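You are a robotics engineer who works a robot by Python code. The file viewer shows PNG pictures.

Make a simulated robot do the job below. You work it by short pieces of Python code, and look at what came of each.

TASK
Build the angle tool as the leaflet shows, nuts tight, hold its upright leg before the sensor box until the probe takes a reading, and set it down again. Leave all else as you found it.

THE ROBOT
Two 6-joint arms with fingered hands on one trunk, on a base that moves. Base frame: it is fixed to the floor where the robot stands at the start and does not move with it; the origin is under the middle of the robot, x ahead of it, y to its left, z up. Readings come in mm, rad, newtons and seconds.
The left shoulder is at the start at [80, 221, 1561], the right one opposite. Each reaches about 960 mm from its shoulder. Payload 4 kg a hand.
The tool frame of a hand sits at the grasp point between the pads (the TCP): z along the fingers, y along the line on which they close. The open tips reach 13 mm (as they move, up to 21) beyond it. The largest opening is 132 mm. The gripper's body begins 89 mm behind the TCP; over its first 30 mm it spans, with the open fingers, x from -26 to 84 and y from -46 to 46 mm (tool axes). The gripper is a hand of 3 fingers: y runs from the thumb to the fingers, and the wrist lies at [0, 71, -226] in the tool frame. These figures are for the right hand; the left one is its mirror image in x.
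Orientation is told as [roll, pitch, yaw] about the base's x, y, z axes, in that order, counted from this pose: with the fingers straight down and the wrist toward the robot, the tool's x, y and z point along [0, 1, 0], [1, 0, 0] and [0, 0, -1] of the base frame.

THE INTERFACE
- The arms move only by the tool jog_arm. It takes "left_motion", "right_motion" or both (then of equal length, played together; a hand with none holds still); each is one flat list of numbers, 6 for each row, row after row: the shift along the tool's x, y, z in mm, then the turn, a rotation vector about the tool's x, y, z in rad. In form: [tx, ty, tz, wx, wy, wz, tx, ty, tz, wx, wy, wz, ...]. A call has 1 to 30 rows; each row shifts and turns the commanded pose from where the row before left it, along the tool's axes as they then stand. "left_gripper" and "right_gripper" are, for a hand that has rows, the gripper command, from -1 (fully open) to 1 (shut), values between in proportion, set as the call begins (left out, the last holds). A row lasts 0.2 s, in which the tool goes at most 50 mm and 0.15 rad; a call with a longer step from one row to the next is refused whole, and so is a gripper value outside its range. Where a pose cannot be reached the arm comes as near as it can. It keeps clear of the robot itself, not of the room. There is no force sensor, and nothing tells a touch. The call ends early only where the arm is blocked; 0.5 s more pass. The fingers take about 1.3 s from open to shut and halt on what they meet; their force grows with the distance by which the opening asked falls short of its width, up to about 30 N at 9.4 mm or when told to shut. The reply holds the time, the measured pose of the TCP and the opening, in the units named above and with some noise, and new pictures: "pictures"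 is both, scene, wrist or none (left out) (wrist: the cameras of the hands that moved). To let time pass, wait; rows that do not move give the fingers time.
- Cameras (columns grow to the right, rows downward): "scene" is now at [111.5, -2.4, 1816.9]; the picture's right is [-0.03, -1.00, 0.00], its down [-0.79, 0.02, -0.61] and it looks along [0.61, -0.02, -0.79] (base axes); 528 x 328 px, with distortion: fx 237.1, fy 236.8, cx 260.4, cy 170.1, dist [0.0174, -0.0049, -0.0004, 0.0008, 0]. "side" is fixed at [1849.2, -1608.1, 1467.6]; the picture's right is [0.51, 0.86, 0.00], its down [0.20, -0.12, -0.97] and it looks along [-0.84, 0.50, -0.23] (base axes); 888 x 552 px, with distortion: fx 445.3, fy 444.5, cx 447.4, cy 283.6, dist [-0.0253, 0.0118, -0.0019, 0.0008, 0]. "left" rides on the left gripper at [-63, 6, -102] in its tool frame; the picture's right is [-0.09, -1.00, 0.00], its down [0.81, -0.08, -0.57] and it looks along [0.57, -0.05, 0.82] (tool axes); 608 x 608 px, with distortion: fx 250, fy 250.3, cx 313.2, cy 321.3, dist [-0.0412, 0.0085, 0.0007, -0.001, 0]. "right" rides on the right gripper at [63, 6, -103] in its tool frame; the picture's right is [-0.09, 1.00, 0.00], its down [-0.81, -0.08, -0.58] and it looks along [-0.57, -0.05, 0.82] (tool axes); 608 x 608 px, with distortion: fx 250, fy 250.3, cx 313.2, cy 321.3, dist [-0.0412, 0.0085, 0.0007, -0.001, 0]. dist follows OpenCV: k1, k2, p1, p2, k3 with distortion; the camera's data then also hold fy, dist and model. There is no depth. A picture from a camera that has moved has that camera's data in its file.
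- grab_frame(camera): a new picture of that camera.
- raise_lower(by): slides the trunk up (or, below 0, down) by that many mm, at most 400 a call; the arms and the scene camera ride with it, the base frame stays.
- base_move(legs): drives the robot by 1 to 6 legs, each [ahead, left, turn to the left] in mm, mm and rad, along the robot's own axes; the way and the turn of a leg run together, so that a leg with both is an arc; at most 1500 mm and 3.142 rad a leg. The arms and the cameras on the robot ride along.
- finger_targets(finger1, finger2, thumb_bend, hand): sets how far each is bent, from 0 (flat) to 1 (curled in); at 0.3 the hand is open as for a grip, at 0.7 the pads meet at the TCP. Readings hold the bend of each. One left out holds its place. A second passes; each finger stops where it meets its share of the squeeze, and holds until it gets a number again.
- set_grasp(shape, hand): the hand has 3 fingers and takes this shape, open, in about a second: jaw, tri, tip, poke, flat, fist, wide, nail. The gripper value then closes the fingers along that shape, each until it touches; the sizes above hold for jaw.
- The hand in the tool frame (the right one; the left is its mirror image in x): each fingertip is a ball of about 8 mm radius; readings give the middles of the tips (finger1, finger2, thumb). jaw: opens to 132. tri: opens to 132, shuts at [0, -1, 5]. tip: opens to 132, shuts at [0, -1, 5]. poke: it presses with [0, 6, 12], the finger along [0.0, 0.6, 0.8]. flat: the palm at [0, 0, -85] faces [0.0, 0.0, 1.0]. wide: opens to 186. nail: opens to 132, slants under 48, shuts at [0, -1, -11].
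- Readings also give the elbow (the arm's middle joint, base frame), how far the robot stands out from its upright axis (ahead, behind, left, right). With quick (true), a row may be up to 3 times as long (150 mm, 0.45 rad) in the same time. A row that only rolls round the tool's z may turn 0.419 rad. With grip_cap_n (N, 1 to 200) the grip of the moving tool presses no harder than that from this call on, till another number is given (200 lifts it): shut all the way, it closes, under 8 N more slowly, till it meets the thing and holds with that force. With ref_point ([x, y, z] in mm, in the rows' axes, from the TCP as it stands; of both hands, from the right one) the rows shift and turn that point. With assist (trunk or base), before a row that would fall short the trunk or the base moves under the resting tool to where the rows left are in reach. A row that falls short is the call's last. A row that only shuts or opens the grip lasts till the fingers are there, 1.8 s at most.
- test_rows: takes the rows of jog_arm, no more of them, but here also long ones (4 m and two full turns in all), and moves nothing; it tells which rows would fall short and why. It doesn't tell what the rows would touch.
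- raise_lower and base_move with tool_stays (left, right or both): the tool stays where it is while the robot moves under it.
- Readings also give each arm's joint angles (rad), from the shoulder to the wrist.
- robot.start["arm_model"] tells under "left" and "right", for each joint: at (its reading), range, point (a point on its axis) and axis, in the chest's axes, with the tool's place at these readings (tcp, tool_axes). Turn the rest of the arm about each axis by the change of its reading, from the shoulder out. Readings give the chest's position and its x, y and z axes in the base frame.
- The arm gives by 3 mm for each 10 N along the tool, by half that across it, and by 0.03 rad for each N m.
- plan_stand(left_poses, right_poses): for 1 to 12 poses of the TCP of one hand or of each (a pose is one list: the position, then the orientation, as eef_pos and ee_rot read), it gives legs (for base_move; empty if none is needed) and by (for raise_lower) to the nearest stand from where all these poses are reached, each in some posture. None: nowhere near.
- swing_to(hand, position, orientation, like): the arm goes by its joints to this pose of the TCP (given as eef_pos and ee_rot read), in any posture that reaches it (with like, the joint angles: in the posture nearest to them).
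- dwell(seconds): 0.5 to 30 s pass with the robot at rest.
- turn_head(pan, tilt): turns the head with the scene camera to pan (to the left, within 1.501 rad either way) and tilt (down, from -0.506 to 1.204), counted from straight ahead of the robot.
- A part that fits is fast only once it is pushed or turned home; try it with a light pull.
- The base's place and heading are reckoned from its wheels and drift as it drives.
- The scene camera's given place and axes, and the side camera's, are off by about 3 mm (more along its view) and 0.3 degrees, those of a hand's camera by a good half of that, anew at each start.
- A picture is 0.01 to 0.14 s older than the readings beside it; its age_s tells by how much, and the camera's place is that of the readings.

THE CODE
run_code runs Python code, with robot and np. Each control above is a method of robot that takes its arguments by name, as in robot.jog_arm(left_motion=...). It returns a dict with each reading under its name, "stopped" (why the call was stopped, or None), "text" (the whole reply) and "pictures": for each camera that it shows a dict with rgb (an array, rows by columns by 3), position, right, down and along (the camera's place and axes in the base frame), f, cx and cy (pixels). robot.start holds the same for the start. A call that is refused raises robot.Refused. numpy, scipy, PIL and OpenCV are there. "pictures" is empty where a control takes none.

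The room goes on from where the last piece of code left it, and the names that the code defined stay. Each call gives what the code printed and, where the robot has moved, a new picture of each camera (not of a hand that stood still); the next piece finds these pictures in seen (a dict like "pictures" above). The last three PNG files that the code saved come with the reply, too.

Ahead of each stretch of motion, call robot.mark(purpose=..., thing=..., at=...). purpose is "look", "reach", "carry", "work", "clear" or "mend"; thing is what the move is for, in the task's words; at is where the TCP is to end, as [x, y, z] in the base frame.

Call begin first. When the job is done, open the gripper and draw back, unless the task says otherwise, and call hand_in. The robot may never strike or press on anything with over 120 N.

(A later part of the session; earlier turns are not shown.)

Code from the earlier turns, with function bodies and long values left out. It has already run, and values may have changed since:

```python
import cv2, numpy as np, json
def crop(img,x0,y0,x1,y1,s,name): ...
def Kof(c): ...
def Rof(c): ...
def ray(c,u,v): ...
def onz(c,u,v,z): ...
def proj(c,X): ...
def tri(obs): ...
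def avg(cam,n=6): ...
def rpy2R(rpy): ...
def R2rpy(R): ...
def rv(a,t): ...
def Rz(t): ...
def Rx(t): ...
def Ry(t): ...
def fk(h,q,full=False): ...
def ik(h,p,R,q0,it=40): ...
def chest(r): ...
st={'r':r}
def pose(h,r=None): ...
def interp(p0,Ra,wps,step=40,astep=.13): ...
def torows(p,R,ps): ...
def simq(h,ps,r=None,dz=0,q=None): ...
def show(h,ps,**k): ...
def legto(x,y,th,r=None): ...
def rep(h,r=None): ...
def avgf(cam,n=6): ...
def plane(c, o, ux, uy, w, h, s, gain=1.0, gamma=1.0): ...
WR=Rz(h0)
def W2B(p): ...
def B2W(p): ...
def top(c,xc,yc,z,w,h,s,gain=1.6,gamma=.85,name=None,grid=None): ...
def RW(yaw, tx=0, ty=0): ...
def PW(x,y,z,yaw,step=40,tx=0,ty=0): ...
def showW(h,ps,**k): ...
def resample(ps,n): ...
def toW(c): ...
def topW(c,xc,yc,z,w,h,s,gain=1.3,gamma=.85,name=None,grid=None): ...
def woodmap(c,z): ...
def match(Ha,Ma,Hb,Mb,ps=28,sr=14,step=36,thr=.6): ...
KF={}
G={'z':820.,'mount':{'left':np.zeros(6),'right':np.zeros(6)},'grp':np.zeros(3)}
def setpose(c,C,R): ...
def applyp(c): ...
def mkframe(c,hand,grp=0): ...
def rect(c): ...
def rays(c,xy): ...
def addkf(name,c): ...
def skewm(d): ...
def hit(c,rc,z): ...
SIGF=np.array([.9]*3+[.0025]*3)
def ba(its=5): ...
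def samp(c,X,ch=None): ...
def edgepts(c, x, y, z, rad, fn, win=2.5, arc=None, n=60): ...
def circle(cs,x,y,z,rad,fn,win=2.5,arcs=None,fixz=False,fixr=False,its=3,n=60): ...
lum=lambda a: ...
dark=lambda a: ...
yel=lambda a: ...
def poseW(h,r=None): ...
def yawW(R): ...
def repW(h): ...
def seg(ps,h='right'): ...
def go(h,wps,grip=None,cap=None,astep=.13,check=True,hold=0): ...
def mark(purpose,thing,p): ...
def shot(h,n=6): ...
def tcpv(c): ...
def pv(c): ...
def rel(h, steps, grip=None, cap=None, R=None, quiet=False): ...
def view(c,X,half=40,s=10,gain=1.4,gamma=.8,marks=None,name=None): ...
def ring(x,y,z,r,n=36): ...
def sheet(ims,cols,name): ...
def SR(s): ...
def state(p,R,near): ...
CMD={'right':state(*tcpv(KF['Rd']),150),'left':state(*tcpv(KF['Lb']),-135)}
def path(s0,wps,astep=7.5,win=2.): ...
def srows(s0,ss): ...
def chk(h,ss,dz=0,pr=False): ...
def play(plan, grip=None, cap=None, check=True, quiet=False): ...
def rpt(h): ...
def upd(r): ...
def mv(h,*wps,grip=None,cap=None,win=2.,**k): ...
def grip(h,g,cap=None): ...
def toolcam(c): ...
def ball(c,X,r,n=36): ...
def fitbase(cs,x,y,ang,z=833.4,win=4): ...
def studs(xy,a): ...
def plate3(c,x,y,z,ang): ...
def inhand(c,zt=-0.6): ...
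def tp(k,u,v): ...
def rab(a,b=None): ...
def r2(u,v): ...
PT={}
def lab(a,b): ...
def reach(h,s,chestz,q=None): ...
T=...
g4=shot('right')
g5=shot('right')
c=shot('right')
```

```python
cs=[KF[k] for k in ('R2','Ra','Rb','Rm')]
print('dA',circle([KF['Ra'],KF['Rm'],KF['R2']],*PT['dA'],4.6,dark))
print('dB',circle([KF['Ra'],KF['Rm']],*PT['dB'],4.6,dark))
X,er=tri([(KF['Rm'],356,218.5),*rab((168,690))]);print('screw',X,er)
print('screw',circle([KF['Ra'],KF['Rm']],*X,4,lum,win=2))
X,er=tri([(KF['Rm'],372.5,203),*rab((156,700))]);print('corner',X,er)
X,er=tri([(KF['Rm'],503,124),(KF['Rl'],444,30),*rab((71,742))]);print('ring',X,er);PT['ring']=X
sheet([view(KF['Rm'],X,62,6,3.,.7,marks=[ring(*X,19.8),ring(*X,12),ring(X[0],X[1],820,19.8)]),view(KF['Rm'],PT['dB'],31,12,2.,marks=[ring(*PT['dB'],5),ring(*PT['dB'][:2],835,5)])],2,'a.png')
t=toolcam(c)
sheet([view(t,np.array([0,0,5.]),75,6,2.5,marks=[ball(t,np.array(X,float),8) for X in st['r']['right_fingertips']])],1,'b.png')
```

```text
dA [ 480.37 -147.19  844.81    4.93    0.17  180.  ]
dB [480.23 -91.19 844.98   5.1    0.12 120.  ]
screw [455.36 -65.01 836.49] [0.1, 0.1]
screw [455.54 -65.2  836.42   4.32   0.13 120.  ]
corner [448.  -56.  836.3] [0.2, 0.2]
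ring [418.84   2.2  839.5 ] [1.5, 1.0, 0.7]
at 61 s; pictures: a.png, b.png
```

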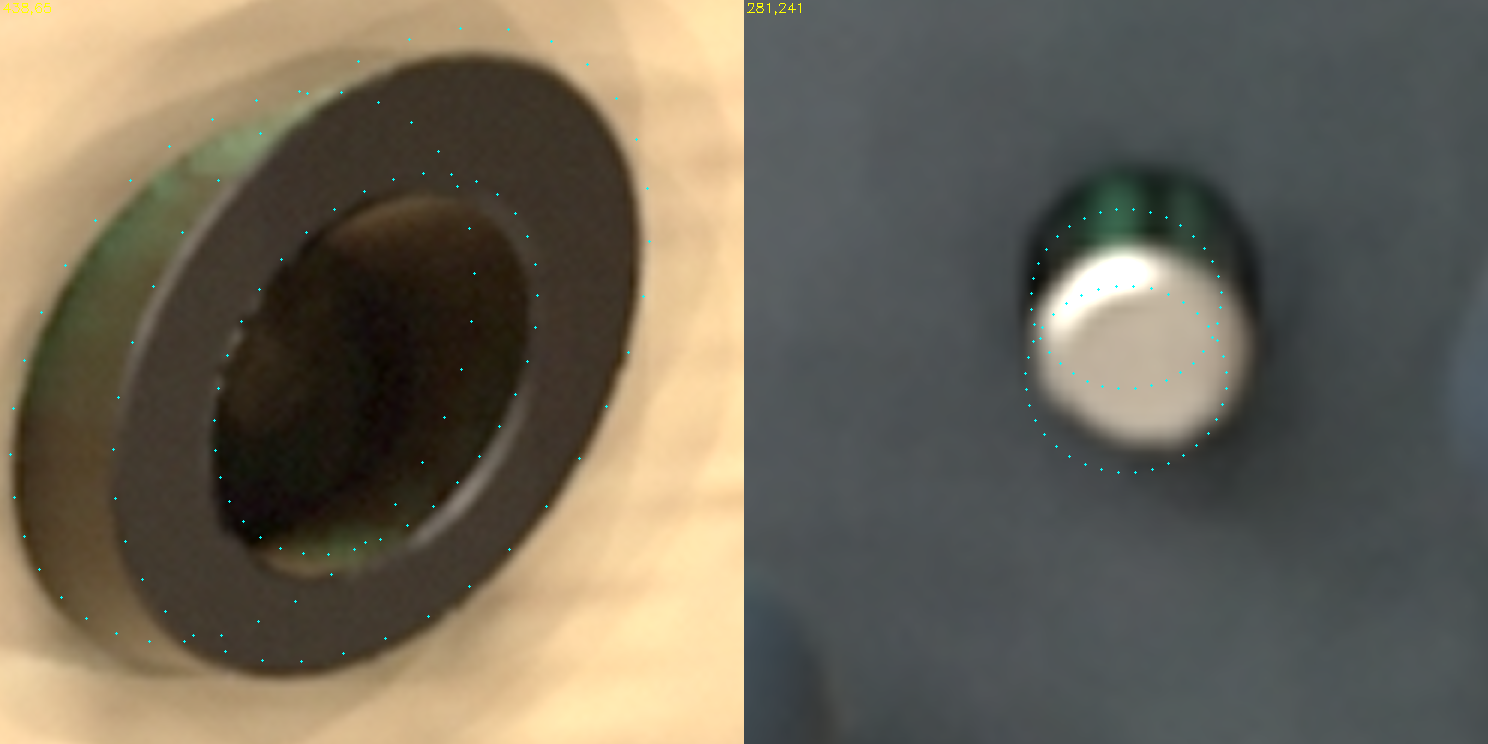

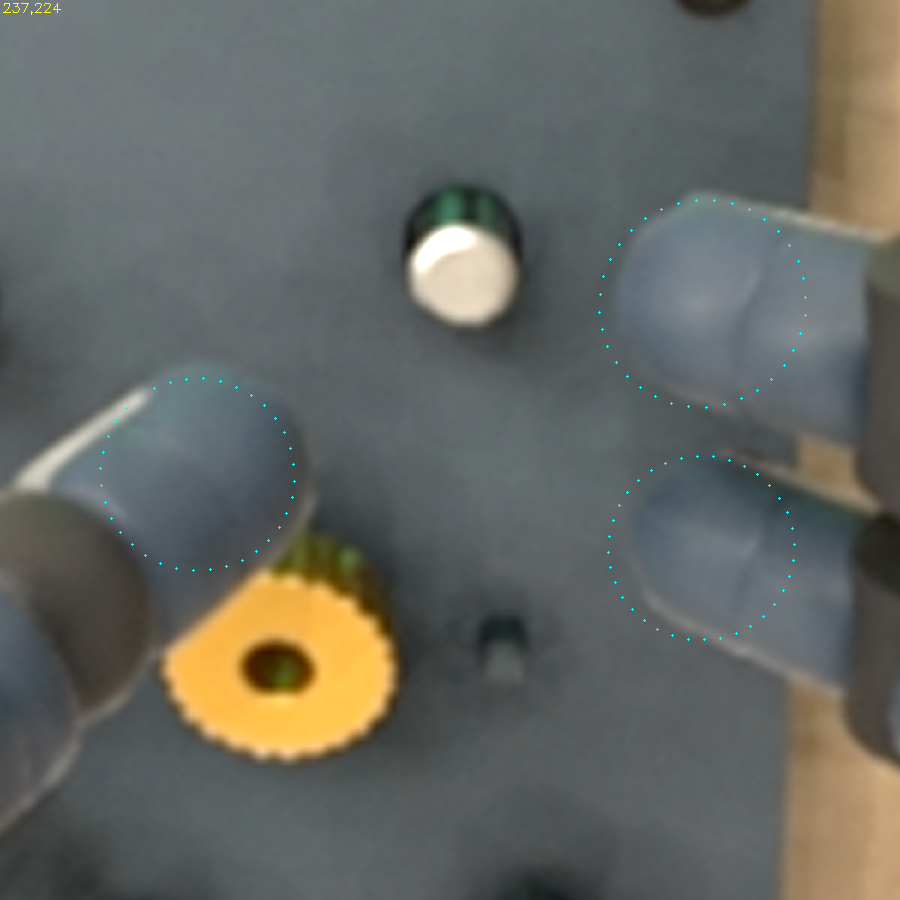

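```python
def sync(h,c): CMD[h]=state(*tcpv(c),CMD[h][3])
sync('right',c)
mv('right',dict(p=[481.0,-95.2,860,90,0,0],v=12),dict(z=848.6,v=5),grip=0.68)
c=shot('right');addkf('Rn',c);ba();pv(c)
print(circle(c,480.23,-91.19,845,5,dark,fixz=True,fixr=True))
sheet([view(c,PT['dB'],60,6,2.5)],1,'a.png')
```

```text
right t 62.4 cmd [481.  -95.2 848.6  90.    0.    0. ] read-cmd [ 0.37  0.18  1.4  -0.27 -0.23  0.  ] w 21.4 tips [[12.1, 17.6, 4.9], [-12.0, 19.0, 4.7], [-0.3, -19.9, 4.7]]
z 820.19 +- 1.12 med err [0.03, 0.07] n 3074
left [-0.17 -0.98  0.03  0.1  -0.13 -3.42] [0.78 0.89 1.02 1.38 1.41 1.47]
right [-0.04  0.88 -0.11 -0.62 -0.15  0.91] [0.45 0.74 0.93 0.66 0.84 0.98]
vis right [479.4  -95.4  850.88] [ 0.05  0.23 89.88] d [-0.22 -0.91 -0.79  1.53 -0.45  1.41]
[480.42 -90.9  845.     5.     0.25  60.  ]
at 62 s; pictures: scene, right, side, a.png
```

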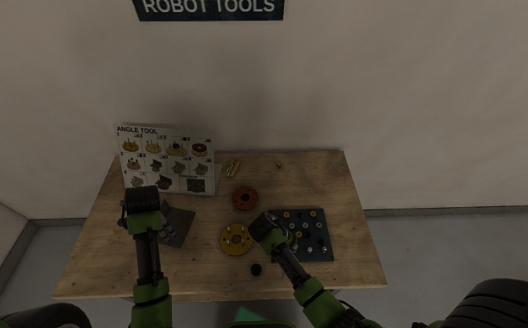

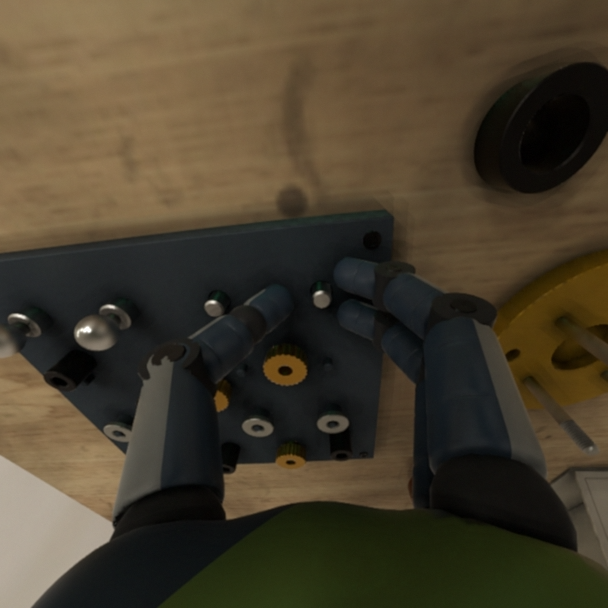

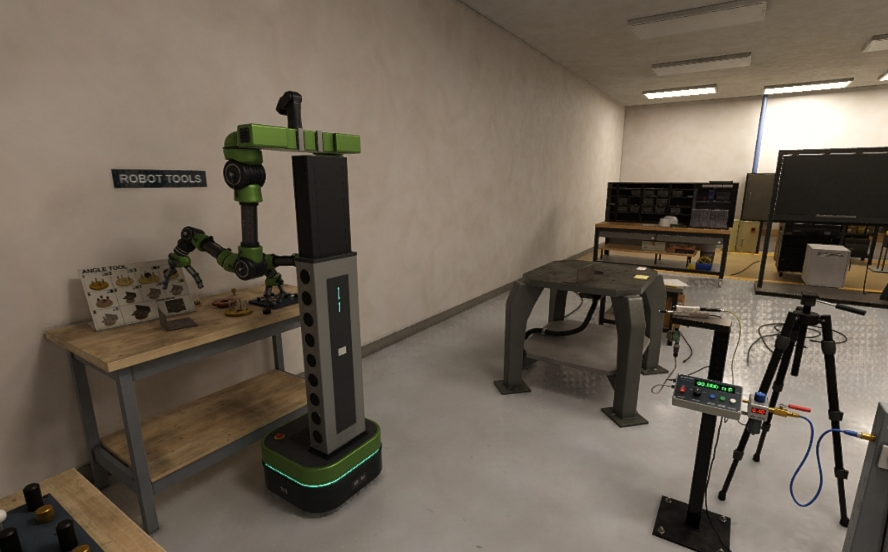

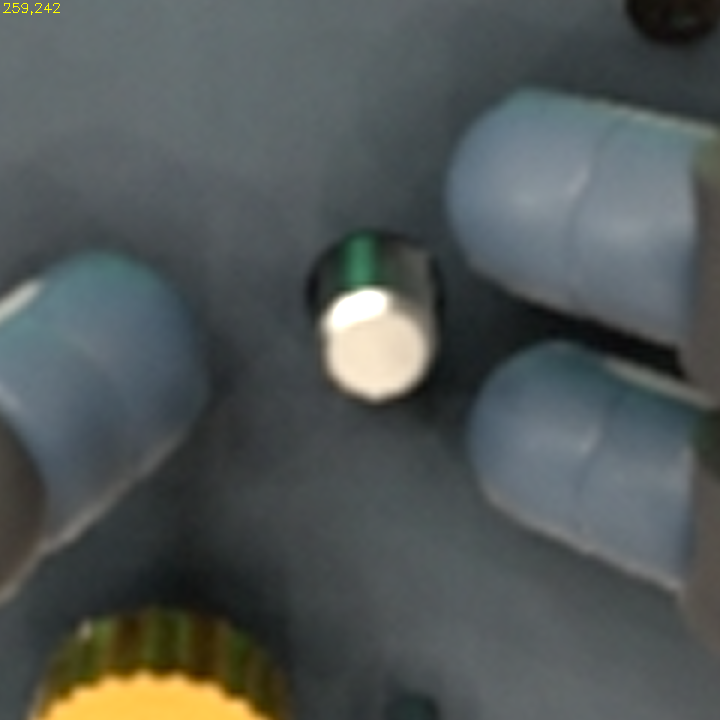

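```python
def loc(c,keys=None,pr=True):
    # place one frame against the kept ones, leaving those as they are
    rect(c);D_=[]
    keys=keys or [k for k,o in KF.items() if (o['M'][::8,::8]*c['M'][::8,::8]).sum()>150]
    keys=sorted(keys,key=lambda k:-(KF[k]['M'][::8,::8]*c['M'][::8,::8]).sum())[:6]
    for k in keys:
        o=KF[k];m=match(o['H'],o['M'],c['H'],c['M'],step=36)
        if len(m): D_.append((hit(o,rays(o,m[:,:2]),G['z'])[0],rays(c,m[:,2:4]),m[:,4:6]))
    if not D_: print('no match');return c
    Pa,rb,w=[np.vstack(x) for x in zip(*D_)]
    for it in range(6):
        Pb,J,_=hit(c,rb,G['z']);e_=Pb-Pa;w_=np.clip(w,.2,1.5)/.5
        if it: w_=w_/np.sqrt(1+((e_*w_)**2).sum(1,keepdims=True)/(.5 if it>1 else 4))
        J=(J*w_[...,None]).reshape(-1,6);Hh=J.T@J+np.diag(1/SIGF**2);c['d']=c['d']-np.linalg.solve(Hh,J.T@(e_*w_).ravel()+c['d']/SIGF**2);applyp(c)
    if pr: print('loc n',len(Pa),'err',np.median(np.abs(e_),0),'sd',np.sqrt(np.diag(np.linalg.inv(Hh)))*[1,1,1,1e3,1e3,1e3])
    return c
def look(h,n=6):
    c=loc(shot(h,n));pv(c);return c
mv('right',dict(d=[1.0,0,-2],v=2),win=1.)
c=look('right')
sheet([view(c,PT['dB'],60,6,2.5)],1,'a.png')
```

```text
right t 63.3 cmd [482.  -95.2 846.6  90.    0.    0. ] read-cmd [-0.39  0.4   3.2  -0.27 -0.34  0.  ] w 22.7 tips [[11.9, 18.7, 5.1], [-11.9, 17.6, 5.6], [-0.3, -19.9, 4.7]]
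loc n 218 err [0.05 0.07] sd [0.06 0.06 0.08 0.17 0.35 0.17]
vis right [479.59 -95.3  850.69] [ 0.07  0.35 89.84] d [-0.22 -0.32  0.13  2.01 -0.64  0.95]
at 63 s; pictures: scene, side, a.png
```

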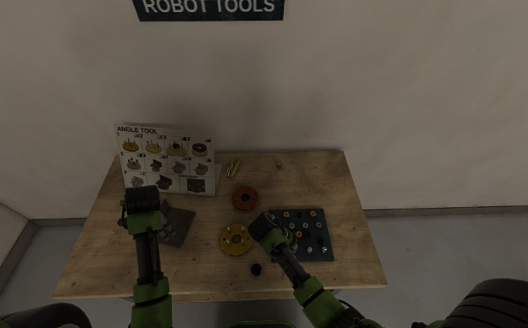

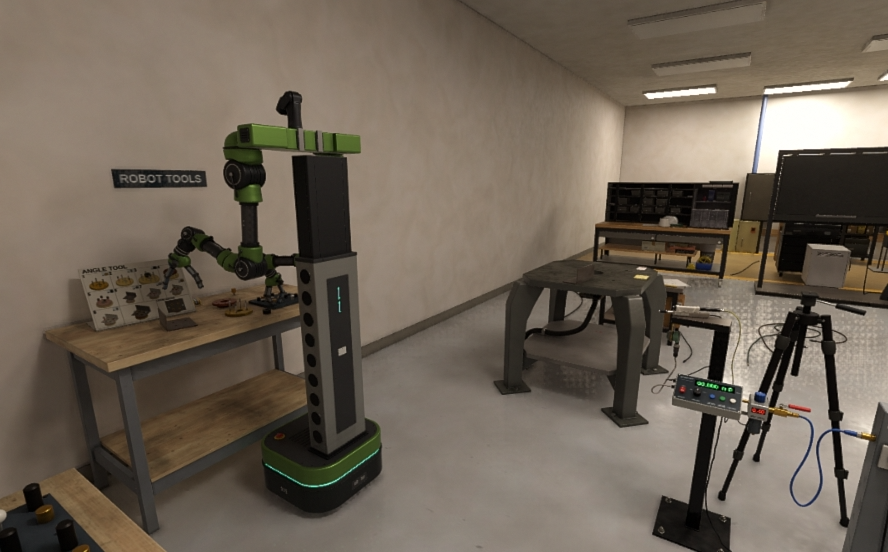

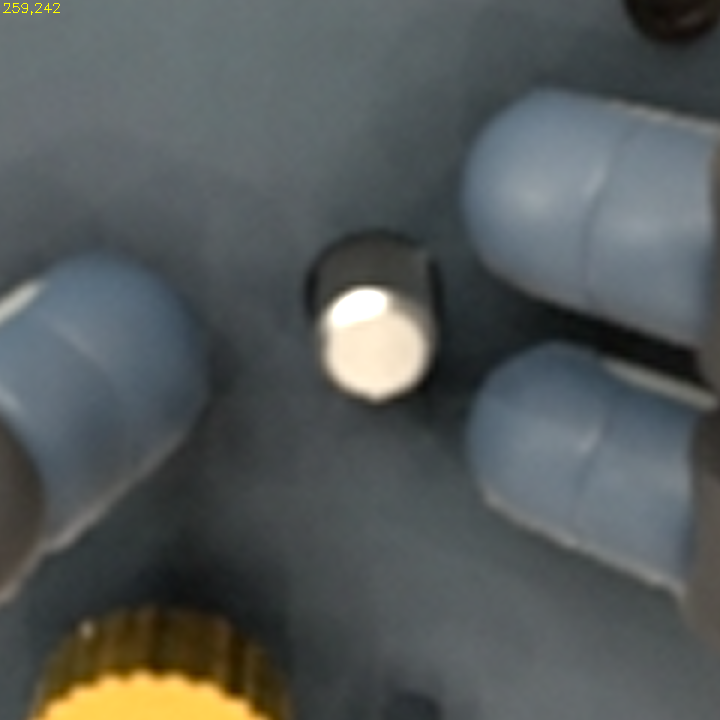

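```python
play({'right':[np.array([480.3,-95.2,850.0,90,0,0])]*2},{'right':1},5,check=False)
grip('right',1,5)
c=look('right');im1=view(c,PT['dB'],60,6,2.5)
mark('carry','dowel pin',[539.4,124,848])
mv('right',dict(d=[0,0,20],v=6))
c=look('right');t=toolcam(c)
sheet([im1,view(t,np.array([0,4,6.]),60,6,2.5)],2,'a.png')
```

```text
right t 64.4 cmd [480.3 -95.2 850.   90.    0.    0. ] read-cmd [-0.34 -0.53  0.3  -0.1  -0.23 -0.17] w 0.0 tips [[11.6, 7.3, 4.1], [-12.8, 6.5, 6.0], [0.1, -10.7, 5.4]]
right t 65.2 cmd [480.3 -95.2 850.   90.    0.    0. ] read-cmd [ 0.78 -0.57 -0.5  -0.05 -0.   -0.11] w 0.0 tips [[12.5, 3.1, 3.5], [-12.3, 3.4, 3.4], [0.4, -7.3, 2.2]]
loc n 211 err [0.05 0.08] sd [0.08 0.08 0.08 0.37 0.49 0.17]
vis right [479.27 -95.53 850.02] [ 0.01  0.05 89.93] d [-0.17 -0.09  0.23  0.64 -0.86 -0.17]
right t 66.8 cmd [480.3 -95.2 870.   90.    0.    0. ] read-cmd [ 1.16  0.13 -0.4  -0.05 -0.   -0.11] w 0.0 tips [[12.5, 3.1, 3.5], [-12.3, 3.4, 3.4], [0.1, -4.8, 3.2]]
loc n 264 err [0.04 0.08] sd [0.06 0.06 0.08 0.11 0.32 0.14]
vis right [479.   -95.31 869.22] [-0.    0.   89.94] d [ 0.76 -0.85 -0.19  1.26 -0.35  0.63]
at 67 s; pictures: scene, right, side, a.png
```

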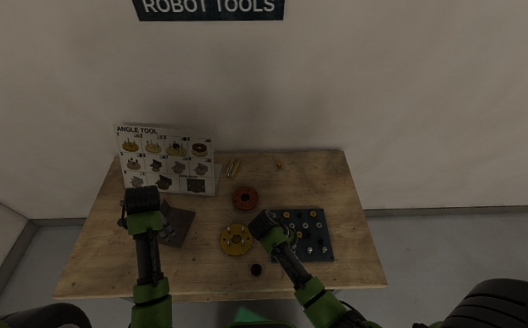

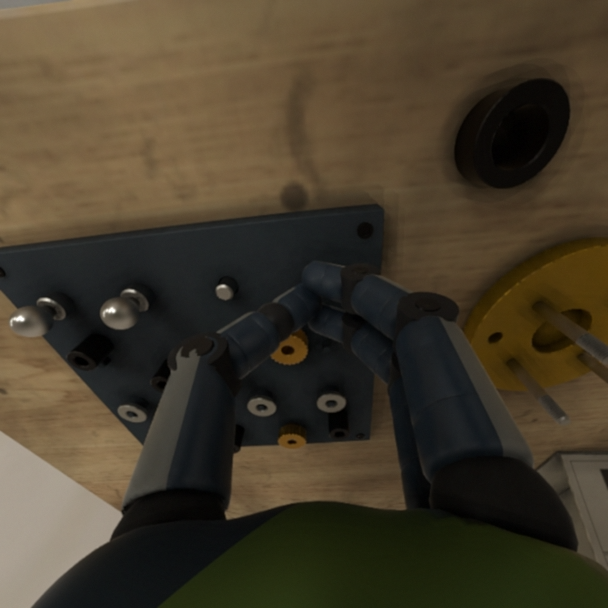

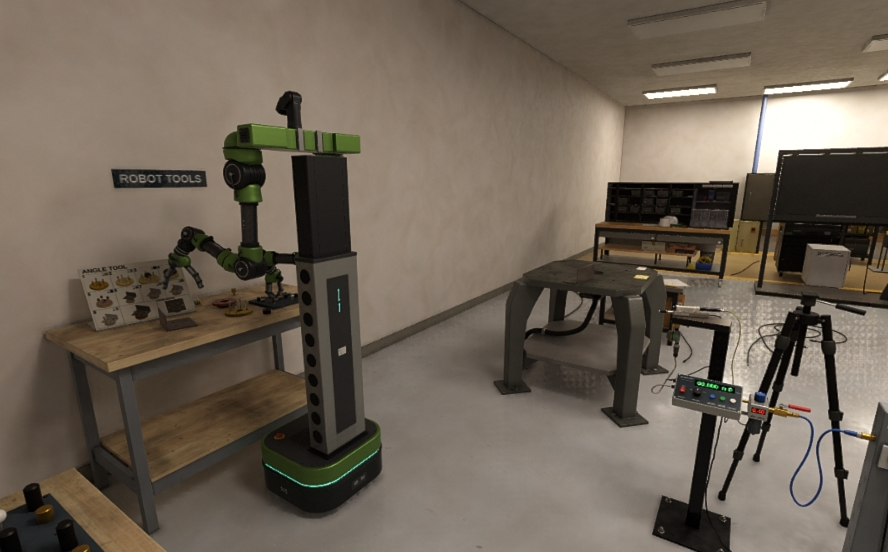

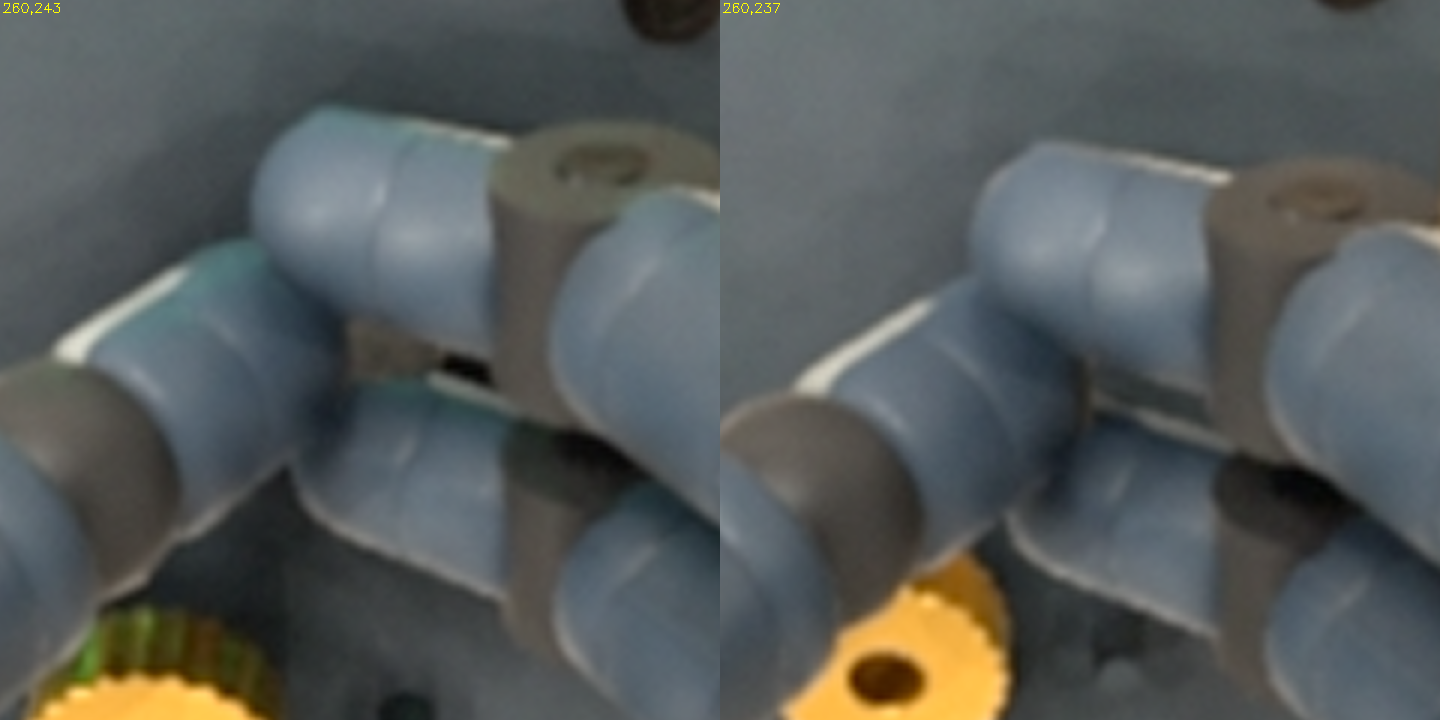

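```python
sync('right',c)
mark('mend','dowel pin',[473.3,-92.7,850.3])
mv('right',dict(p=[473.6,-92.7,866,90,0,0],v=3),dict(z=853,v=6),grip=0.7,cap=8)
c=look('right');print(circle(c,480.23,-91.19,845,5,dark,fixz=True,fixr=True))
sheet([view(c,PT['dB'],60,6,2.5)],1,'a.png');print(st['r']['right_bend'])
```

```text
right t 69.8 cmd [473.6 -92.7 853.   90.    0.    0. ] read-cmd [ 1.03 -0.49 -0.8  -0.05 -0.   -0.11] w 19.6 tips [[11.6, 18.1, 5.2], [-12.6, 17.8, 5.4], [0.8, -19.0, 3.9]]
loc n 206 err [0.05 0.09] sd [0.07 0.07 0.09 0.17 0.42 0.18]
vis right [473.32 -92.62 853.19] [ 0.02  0.   89.95] d [ 0.55 -0.32  0.71  0.97  1.49  0.37]
[480.82 -91.55 845.     5.     0.13  60.  ]
[0.64, 0.64, 0.64]
at 70 s; pictures: scene, right, side, a.png
```

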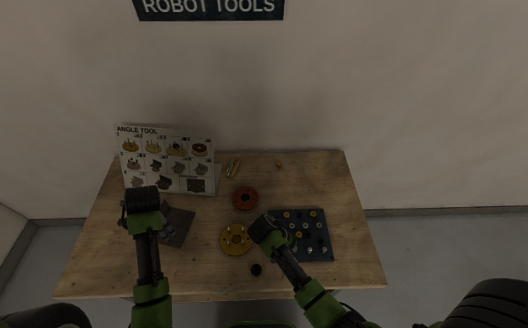

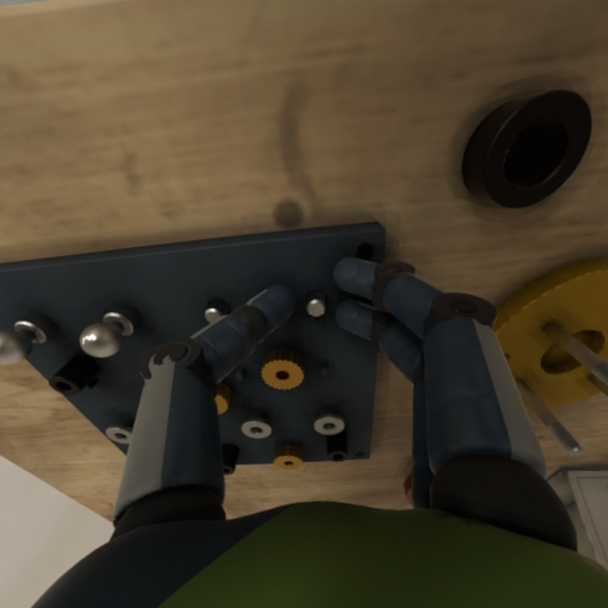

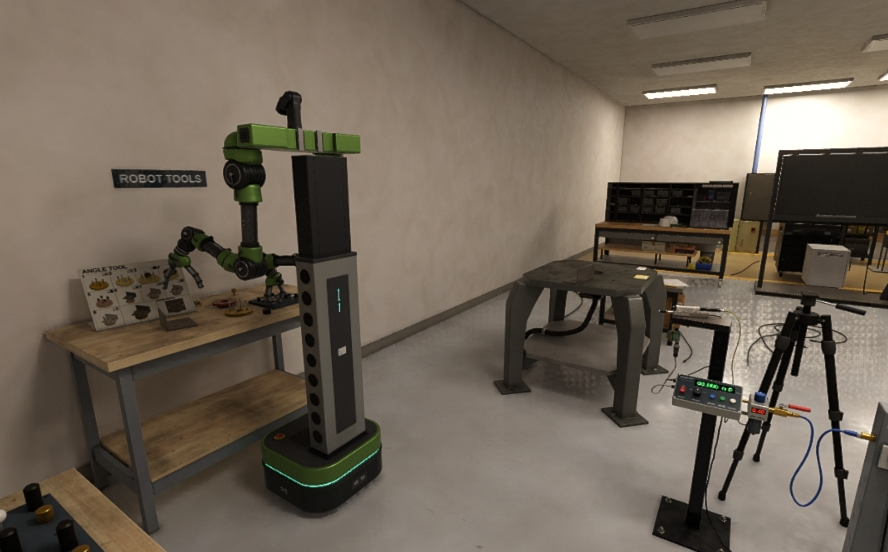

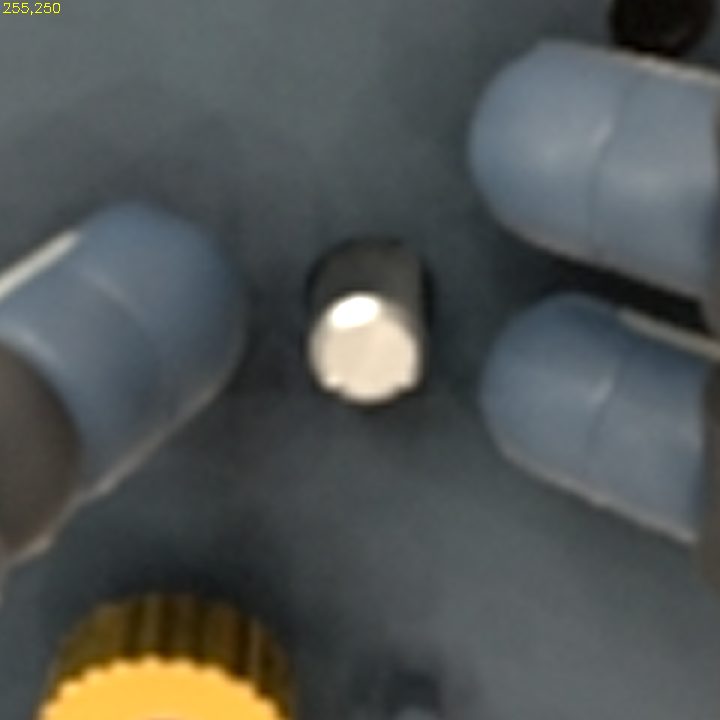

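```python
sync('right',c)
mv('right',dict(p=[473.8,-93.0,850.2],v=3),win=1.)
upd(robot.finger_targets(finger2=0.74,thumb_bend=0.74,hand='right'));rpt('right');print(st['r']['right_bend'])
c=look('right');im1=view(c,PT['dB'],60,6,2.5)
sheet([im1],1,'a.png')
```

```text
right t 70.5 cmd [473.8  -93.   850.2   89.95  -0.     0.02] read-cmd [ 1.1   1.15  0.7   0.    0.   -0.08] w 19.7 tips [[11.6, 18.1, 5.2], [-12.6, 17.8, 5.4], [0.8, -19.0, 3.9]]
right t 71.7 cmd [473.8  -93.   850.2   89.95  -0.     0.02] read-cmd [ 0.97  1.11  0.7   0.18  0.   -0.13] w 19.5 tips [[11.6, 18.1, 5.2], [-11.7, 6.9, 2.3], [0.7, -14.6, 3.3]]
[0.64, 0.71, 0.66]
loc n 184 err [0.05 0.07] sd [0.07 0.07 0.09 0.19 0.43 0.18]
vis right [473.63 -92.08 851.11] [-0.03  0.08 89.99] d [-0.57  0.14  0.27  1.14  0.05  0.28]
at 72 s; pictures: scene, side, a.png
```

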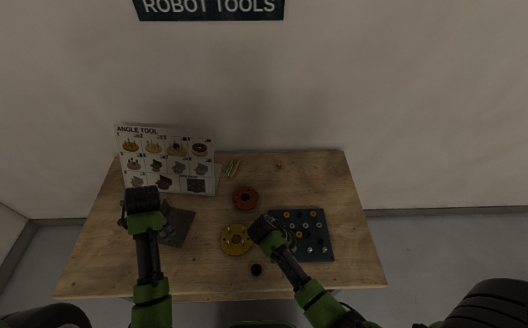

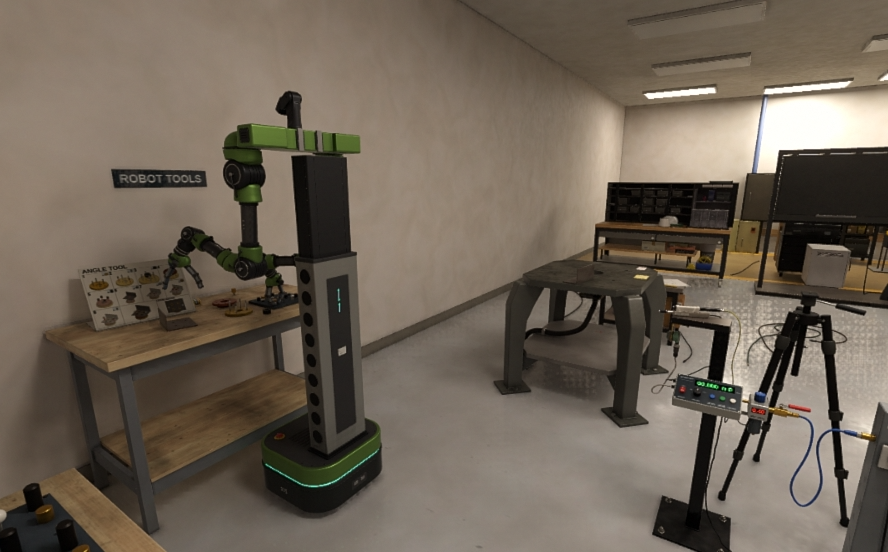

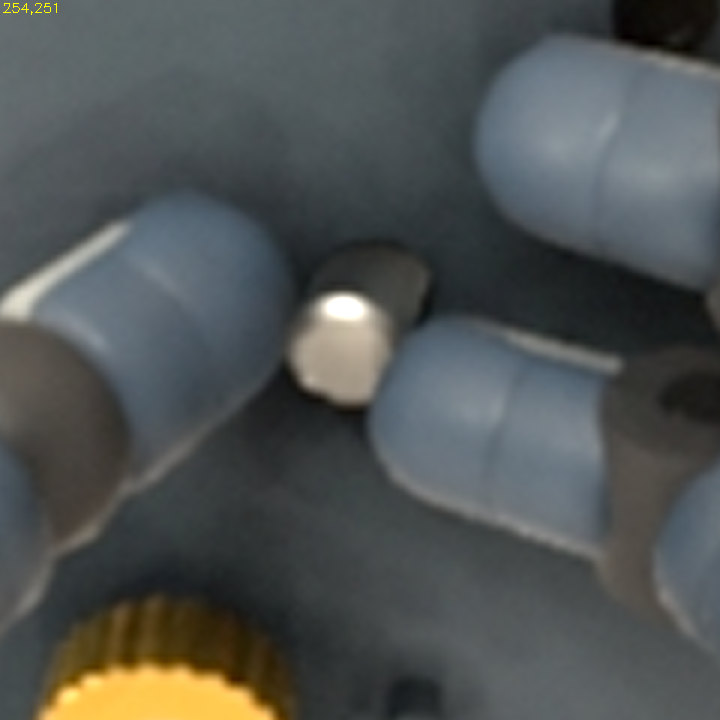

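```python
CMD['right'][3:]=[90,0,0]
play({'right':[CMD['right']+[0,-.6,.3,0,0,0]]},{'right':0.76},8,check=False)
grip('right',1,8);print(st['r']['right_bend'])
c=look('right');im1=view(c,PT['dB'],60,6,2.5)
sheet([im1],1,'a.png')
```

```text
right t 72.4 cmd [473.8 -93.6 850.5  90.    0.    0. ] read-cmd [ 3.36  1.09  0.   -0.1  -0.   -0.23] w 14.7 tips [[12.5, 16.8, 5.3], [-11.9, 9.3, 3.1], [0.7, -14.6, 3.3]]
right t 73.5 cmd [473.8 -93.6 850.5  90.    0.    0. ] read-cmd [ 1.31 -0.18  0.5  -0.1  -0.   -0.23] w 1.5 tips [[12.0, 6.1, 5.1], [-12.2, 14.1, 5.1], [-0.3, -7.5, 3.6]]
[0.71, 0.66, 0.7]
loc n 211 err [0.05 0.09] sd [0.07 0.06 0.08 0.19 0.39 0.17]
vis right [473.34 -93.86 851.08] [ 0.02  0.03 89.94] d [-0.33 -0.44 -0.51 -0.74  0.76 -0.02]
at 73 s; pictures: scene, right, side, a.png
```

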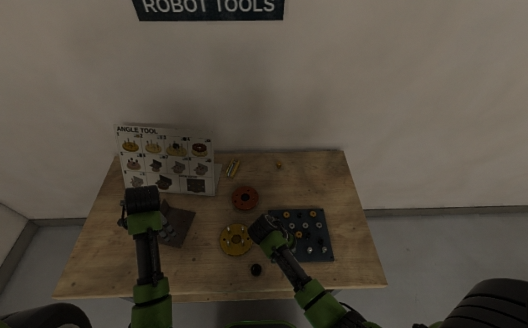

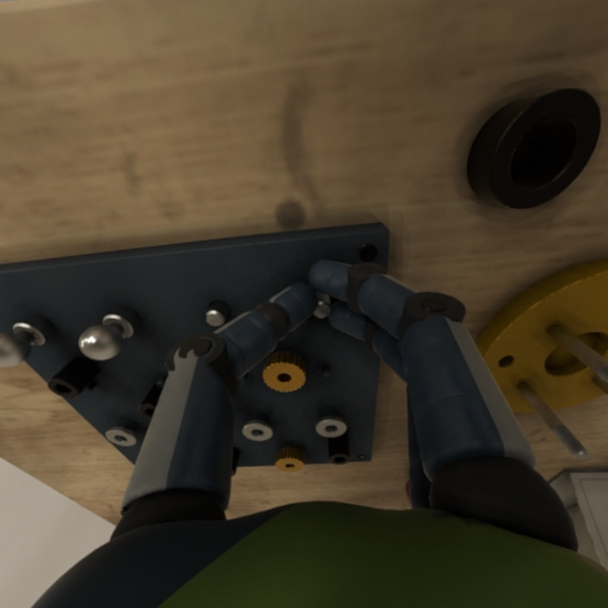

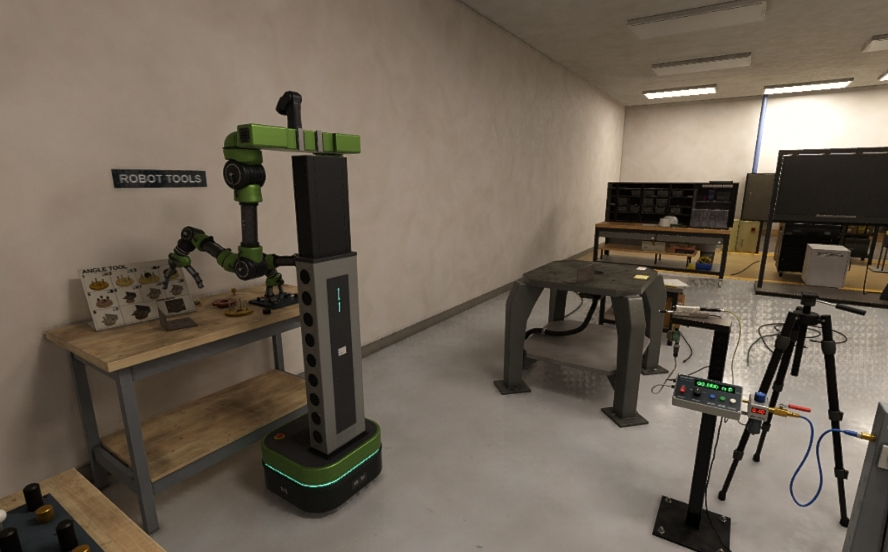

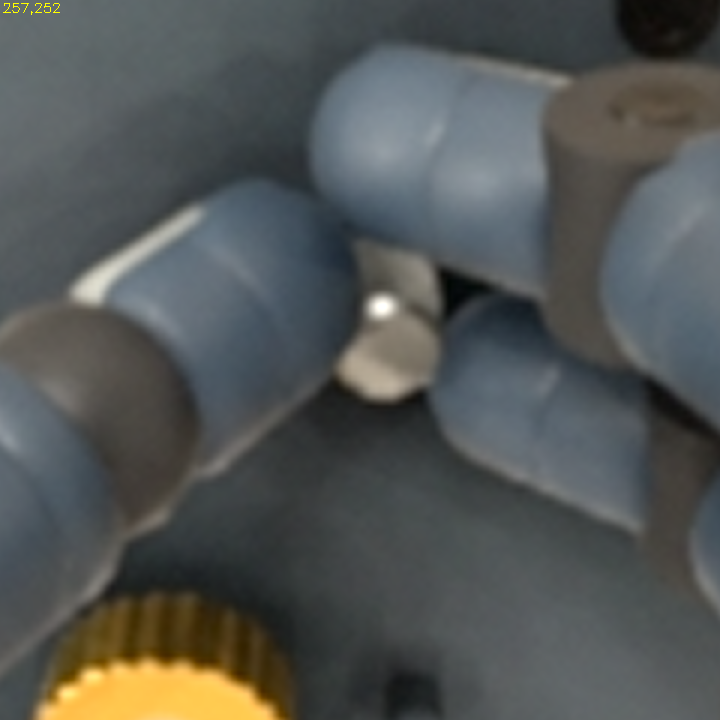

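```python
upd(robot.finger_targets(finger1=0.6,hand='right'));rpt('right');print(st['r']['right_bend'])
c=look('right');im1=view(toolcam(c),np.array([-7,4,8.]),50,7,2.5)
mark('carry','dowel pin',[532.4,124,851])
mv('right',dict(d=[0,0,7],v=4),win=1.)
c=look('right');im2=view(toolcam(c),np.array([-7,4,8.]),50,7,2.5)
sheet([im1,im2],2,'a.png')
```

```text
right t 74.4 cmd [473.8 -93.6 850.5  90.    0.    0. ] read-cmd [ 1.31  0.04  0.4  -0.1  -0.   -0.23] w 5.0 tips [[12.5, 11.1, 4.7], [-12.2, 14.1, 5.1], [-0.1, -5.5, 2.8]]
[0.69, 0.67, 0.72]
loc n 207 err [0.05 0.09] sd [0.07 0.06 0.08 0.19 0.39 0.18]
vis right [473.38 -93.62 850.93] [ 0.   -0.01 89.96] d [-0.29 -0.42 -0.57 -0.66  0.78  0.09]
right t 75.4 cmd [473.8 -93.6 857.5  90.    0.    0. ] read-cmd [ 1.4  -0.01 -0.5  -0.1  -0.   -0.23] w 5.5 tips [[12.5, 11.1, 4.7], [-12.2, 14.1, 5.1], [-0.1, -5.5, 2.8]]
loc n 221 err [0.05 0.1 ] sd [0.07 0.06 0.08 0.17 0.39 0.17]
vis right [473.09 -93.75 857.64] [ 0.01  0.03 89.92] d [ 0.37 -0.83 -0.35  0.56 -0.31 -1.45]
at 75 s; pictures: scene, right, side, a.png
```

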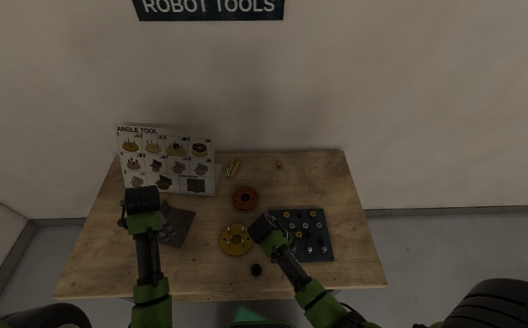

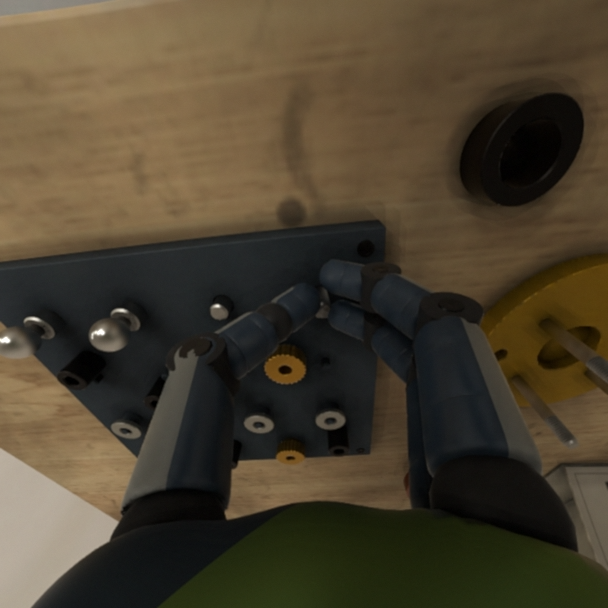

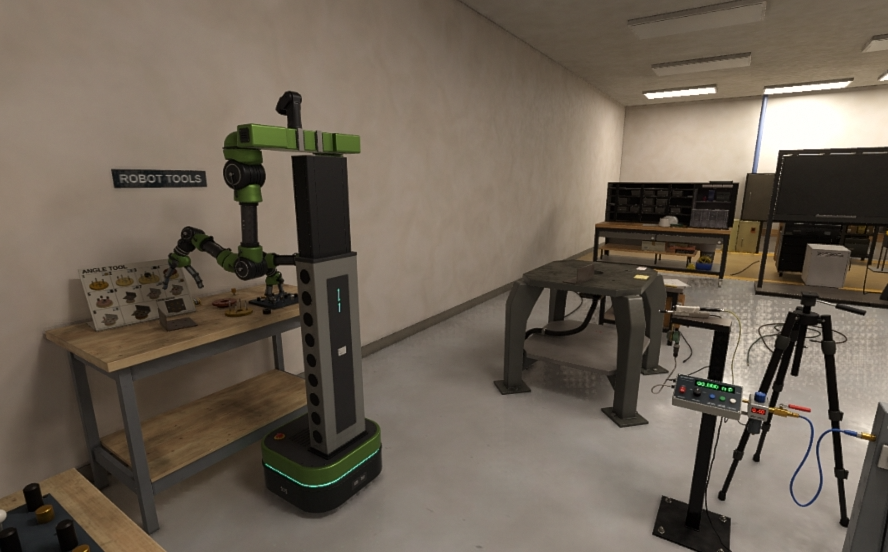

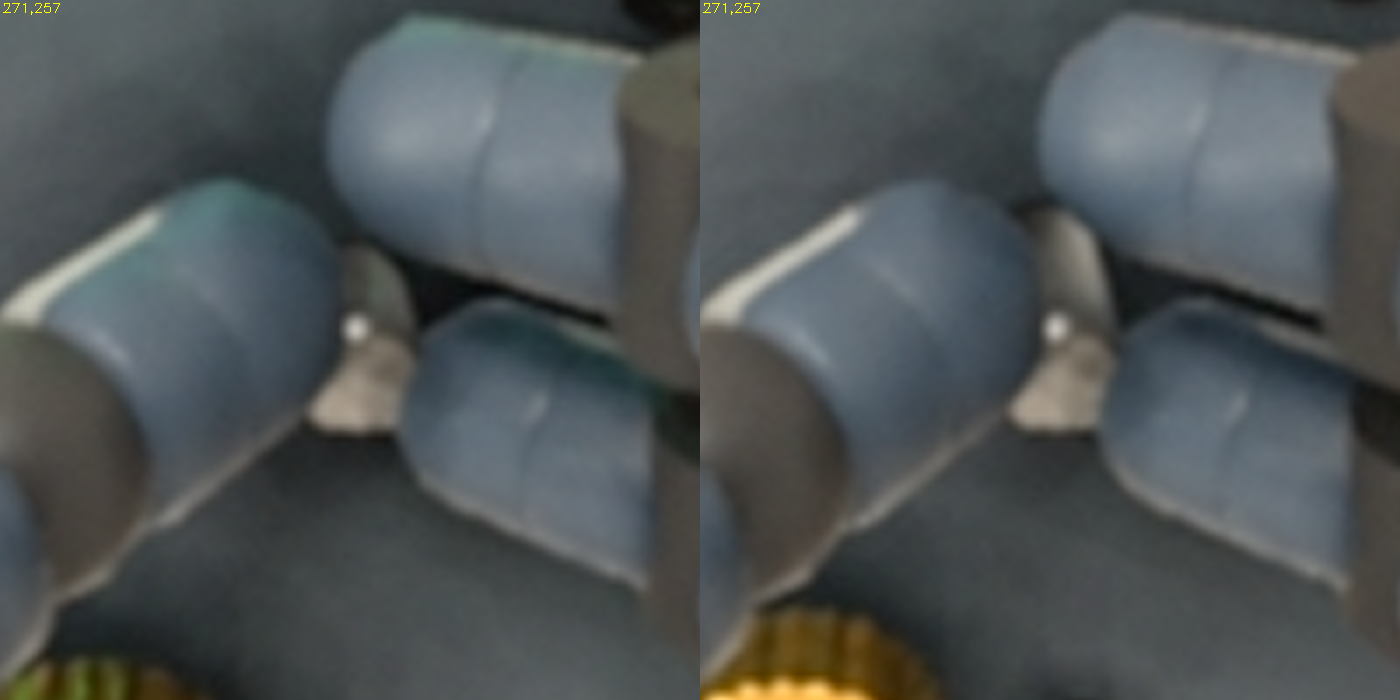

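```python
mv('right',dict(d=[0,0,16],v=6))
c=look('right');im2=view(toolcam(c),np.array([-7,4,8.]),50,7,2.5)
cl=shot('left',10);
sheet([im2,view(cl,np.array([480,-90,860.]),25,14,2.5)],2,'a.png')
```

```text
right t 76.8 cmd [473.8 -93.6 873.5  90.    0.    0. ] read-cmd [ 2.93 -1.18 -0.6  -0.1  -0.   -0.23] w 5.5 tips [[12.5, 11.1, 4.7], [-12.2, 14.1, 5.1], [-0.1, -5.5, 2.8]]
loc n 281 err [0.04 0.09] sd [0.06 0.06 0.08 0.11 0.32 0.14]
vis right [474.04 -94.58 873.33] [ 0.01  0.02 89.92] d [ 0.3  -1.48  0.44  0.44  0.35 -0.39]
at 77 s; pictures: scene, right, side, a.png
```

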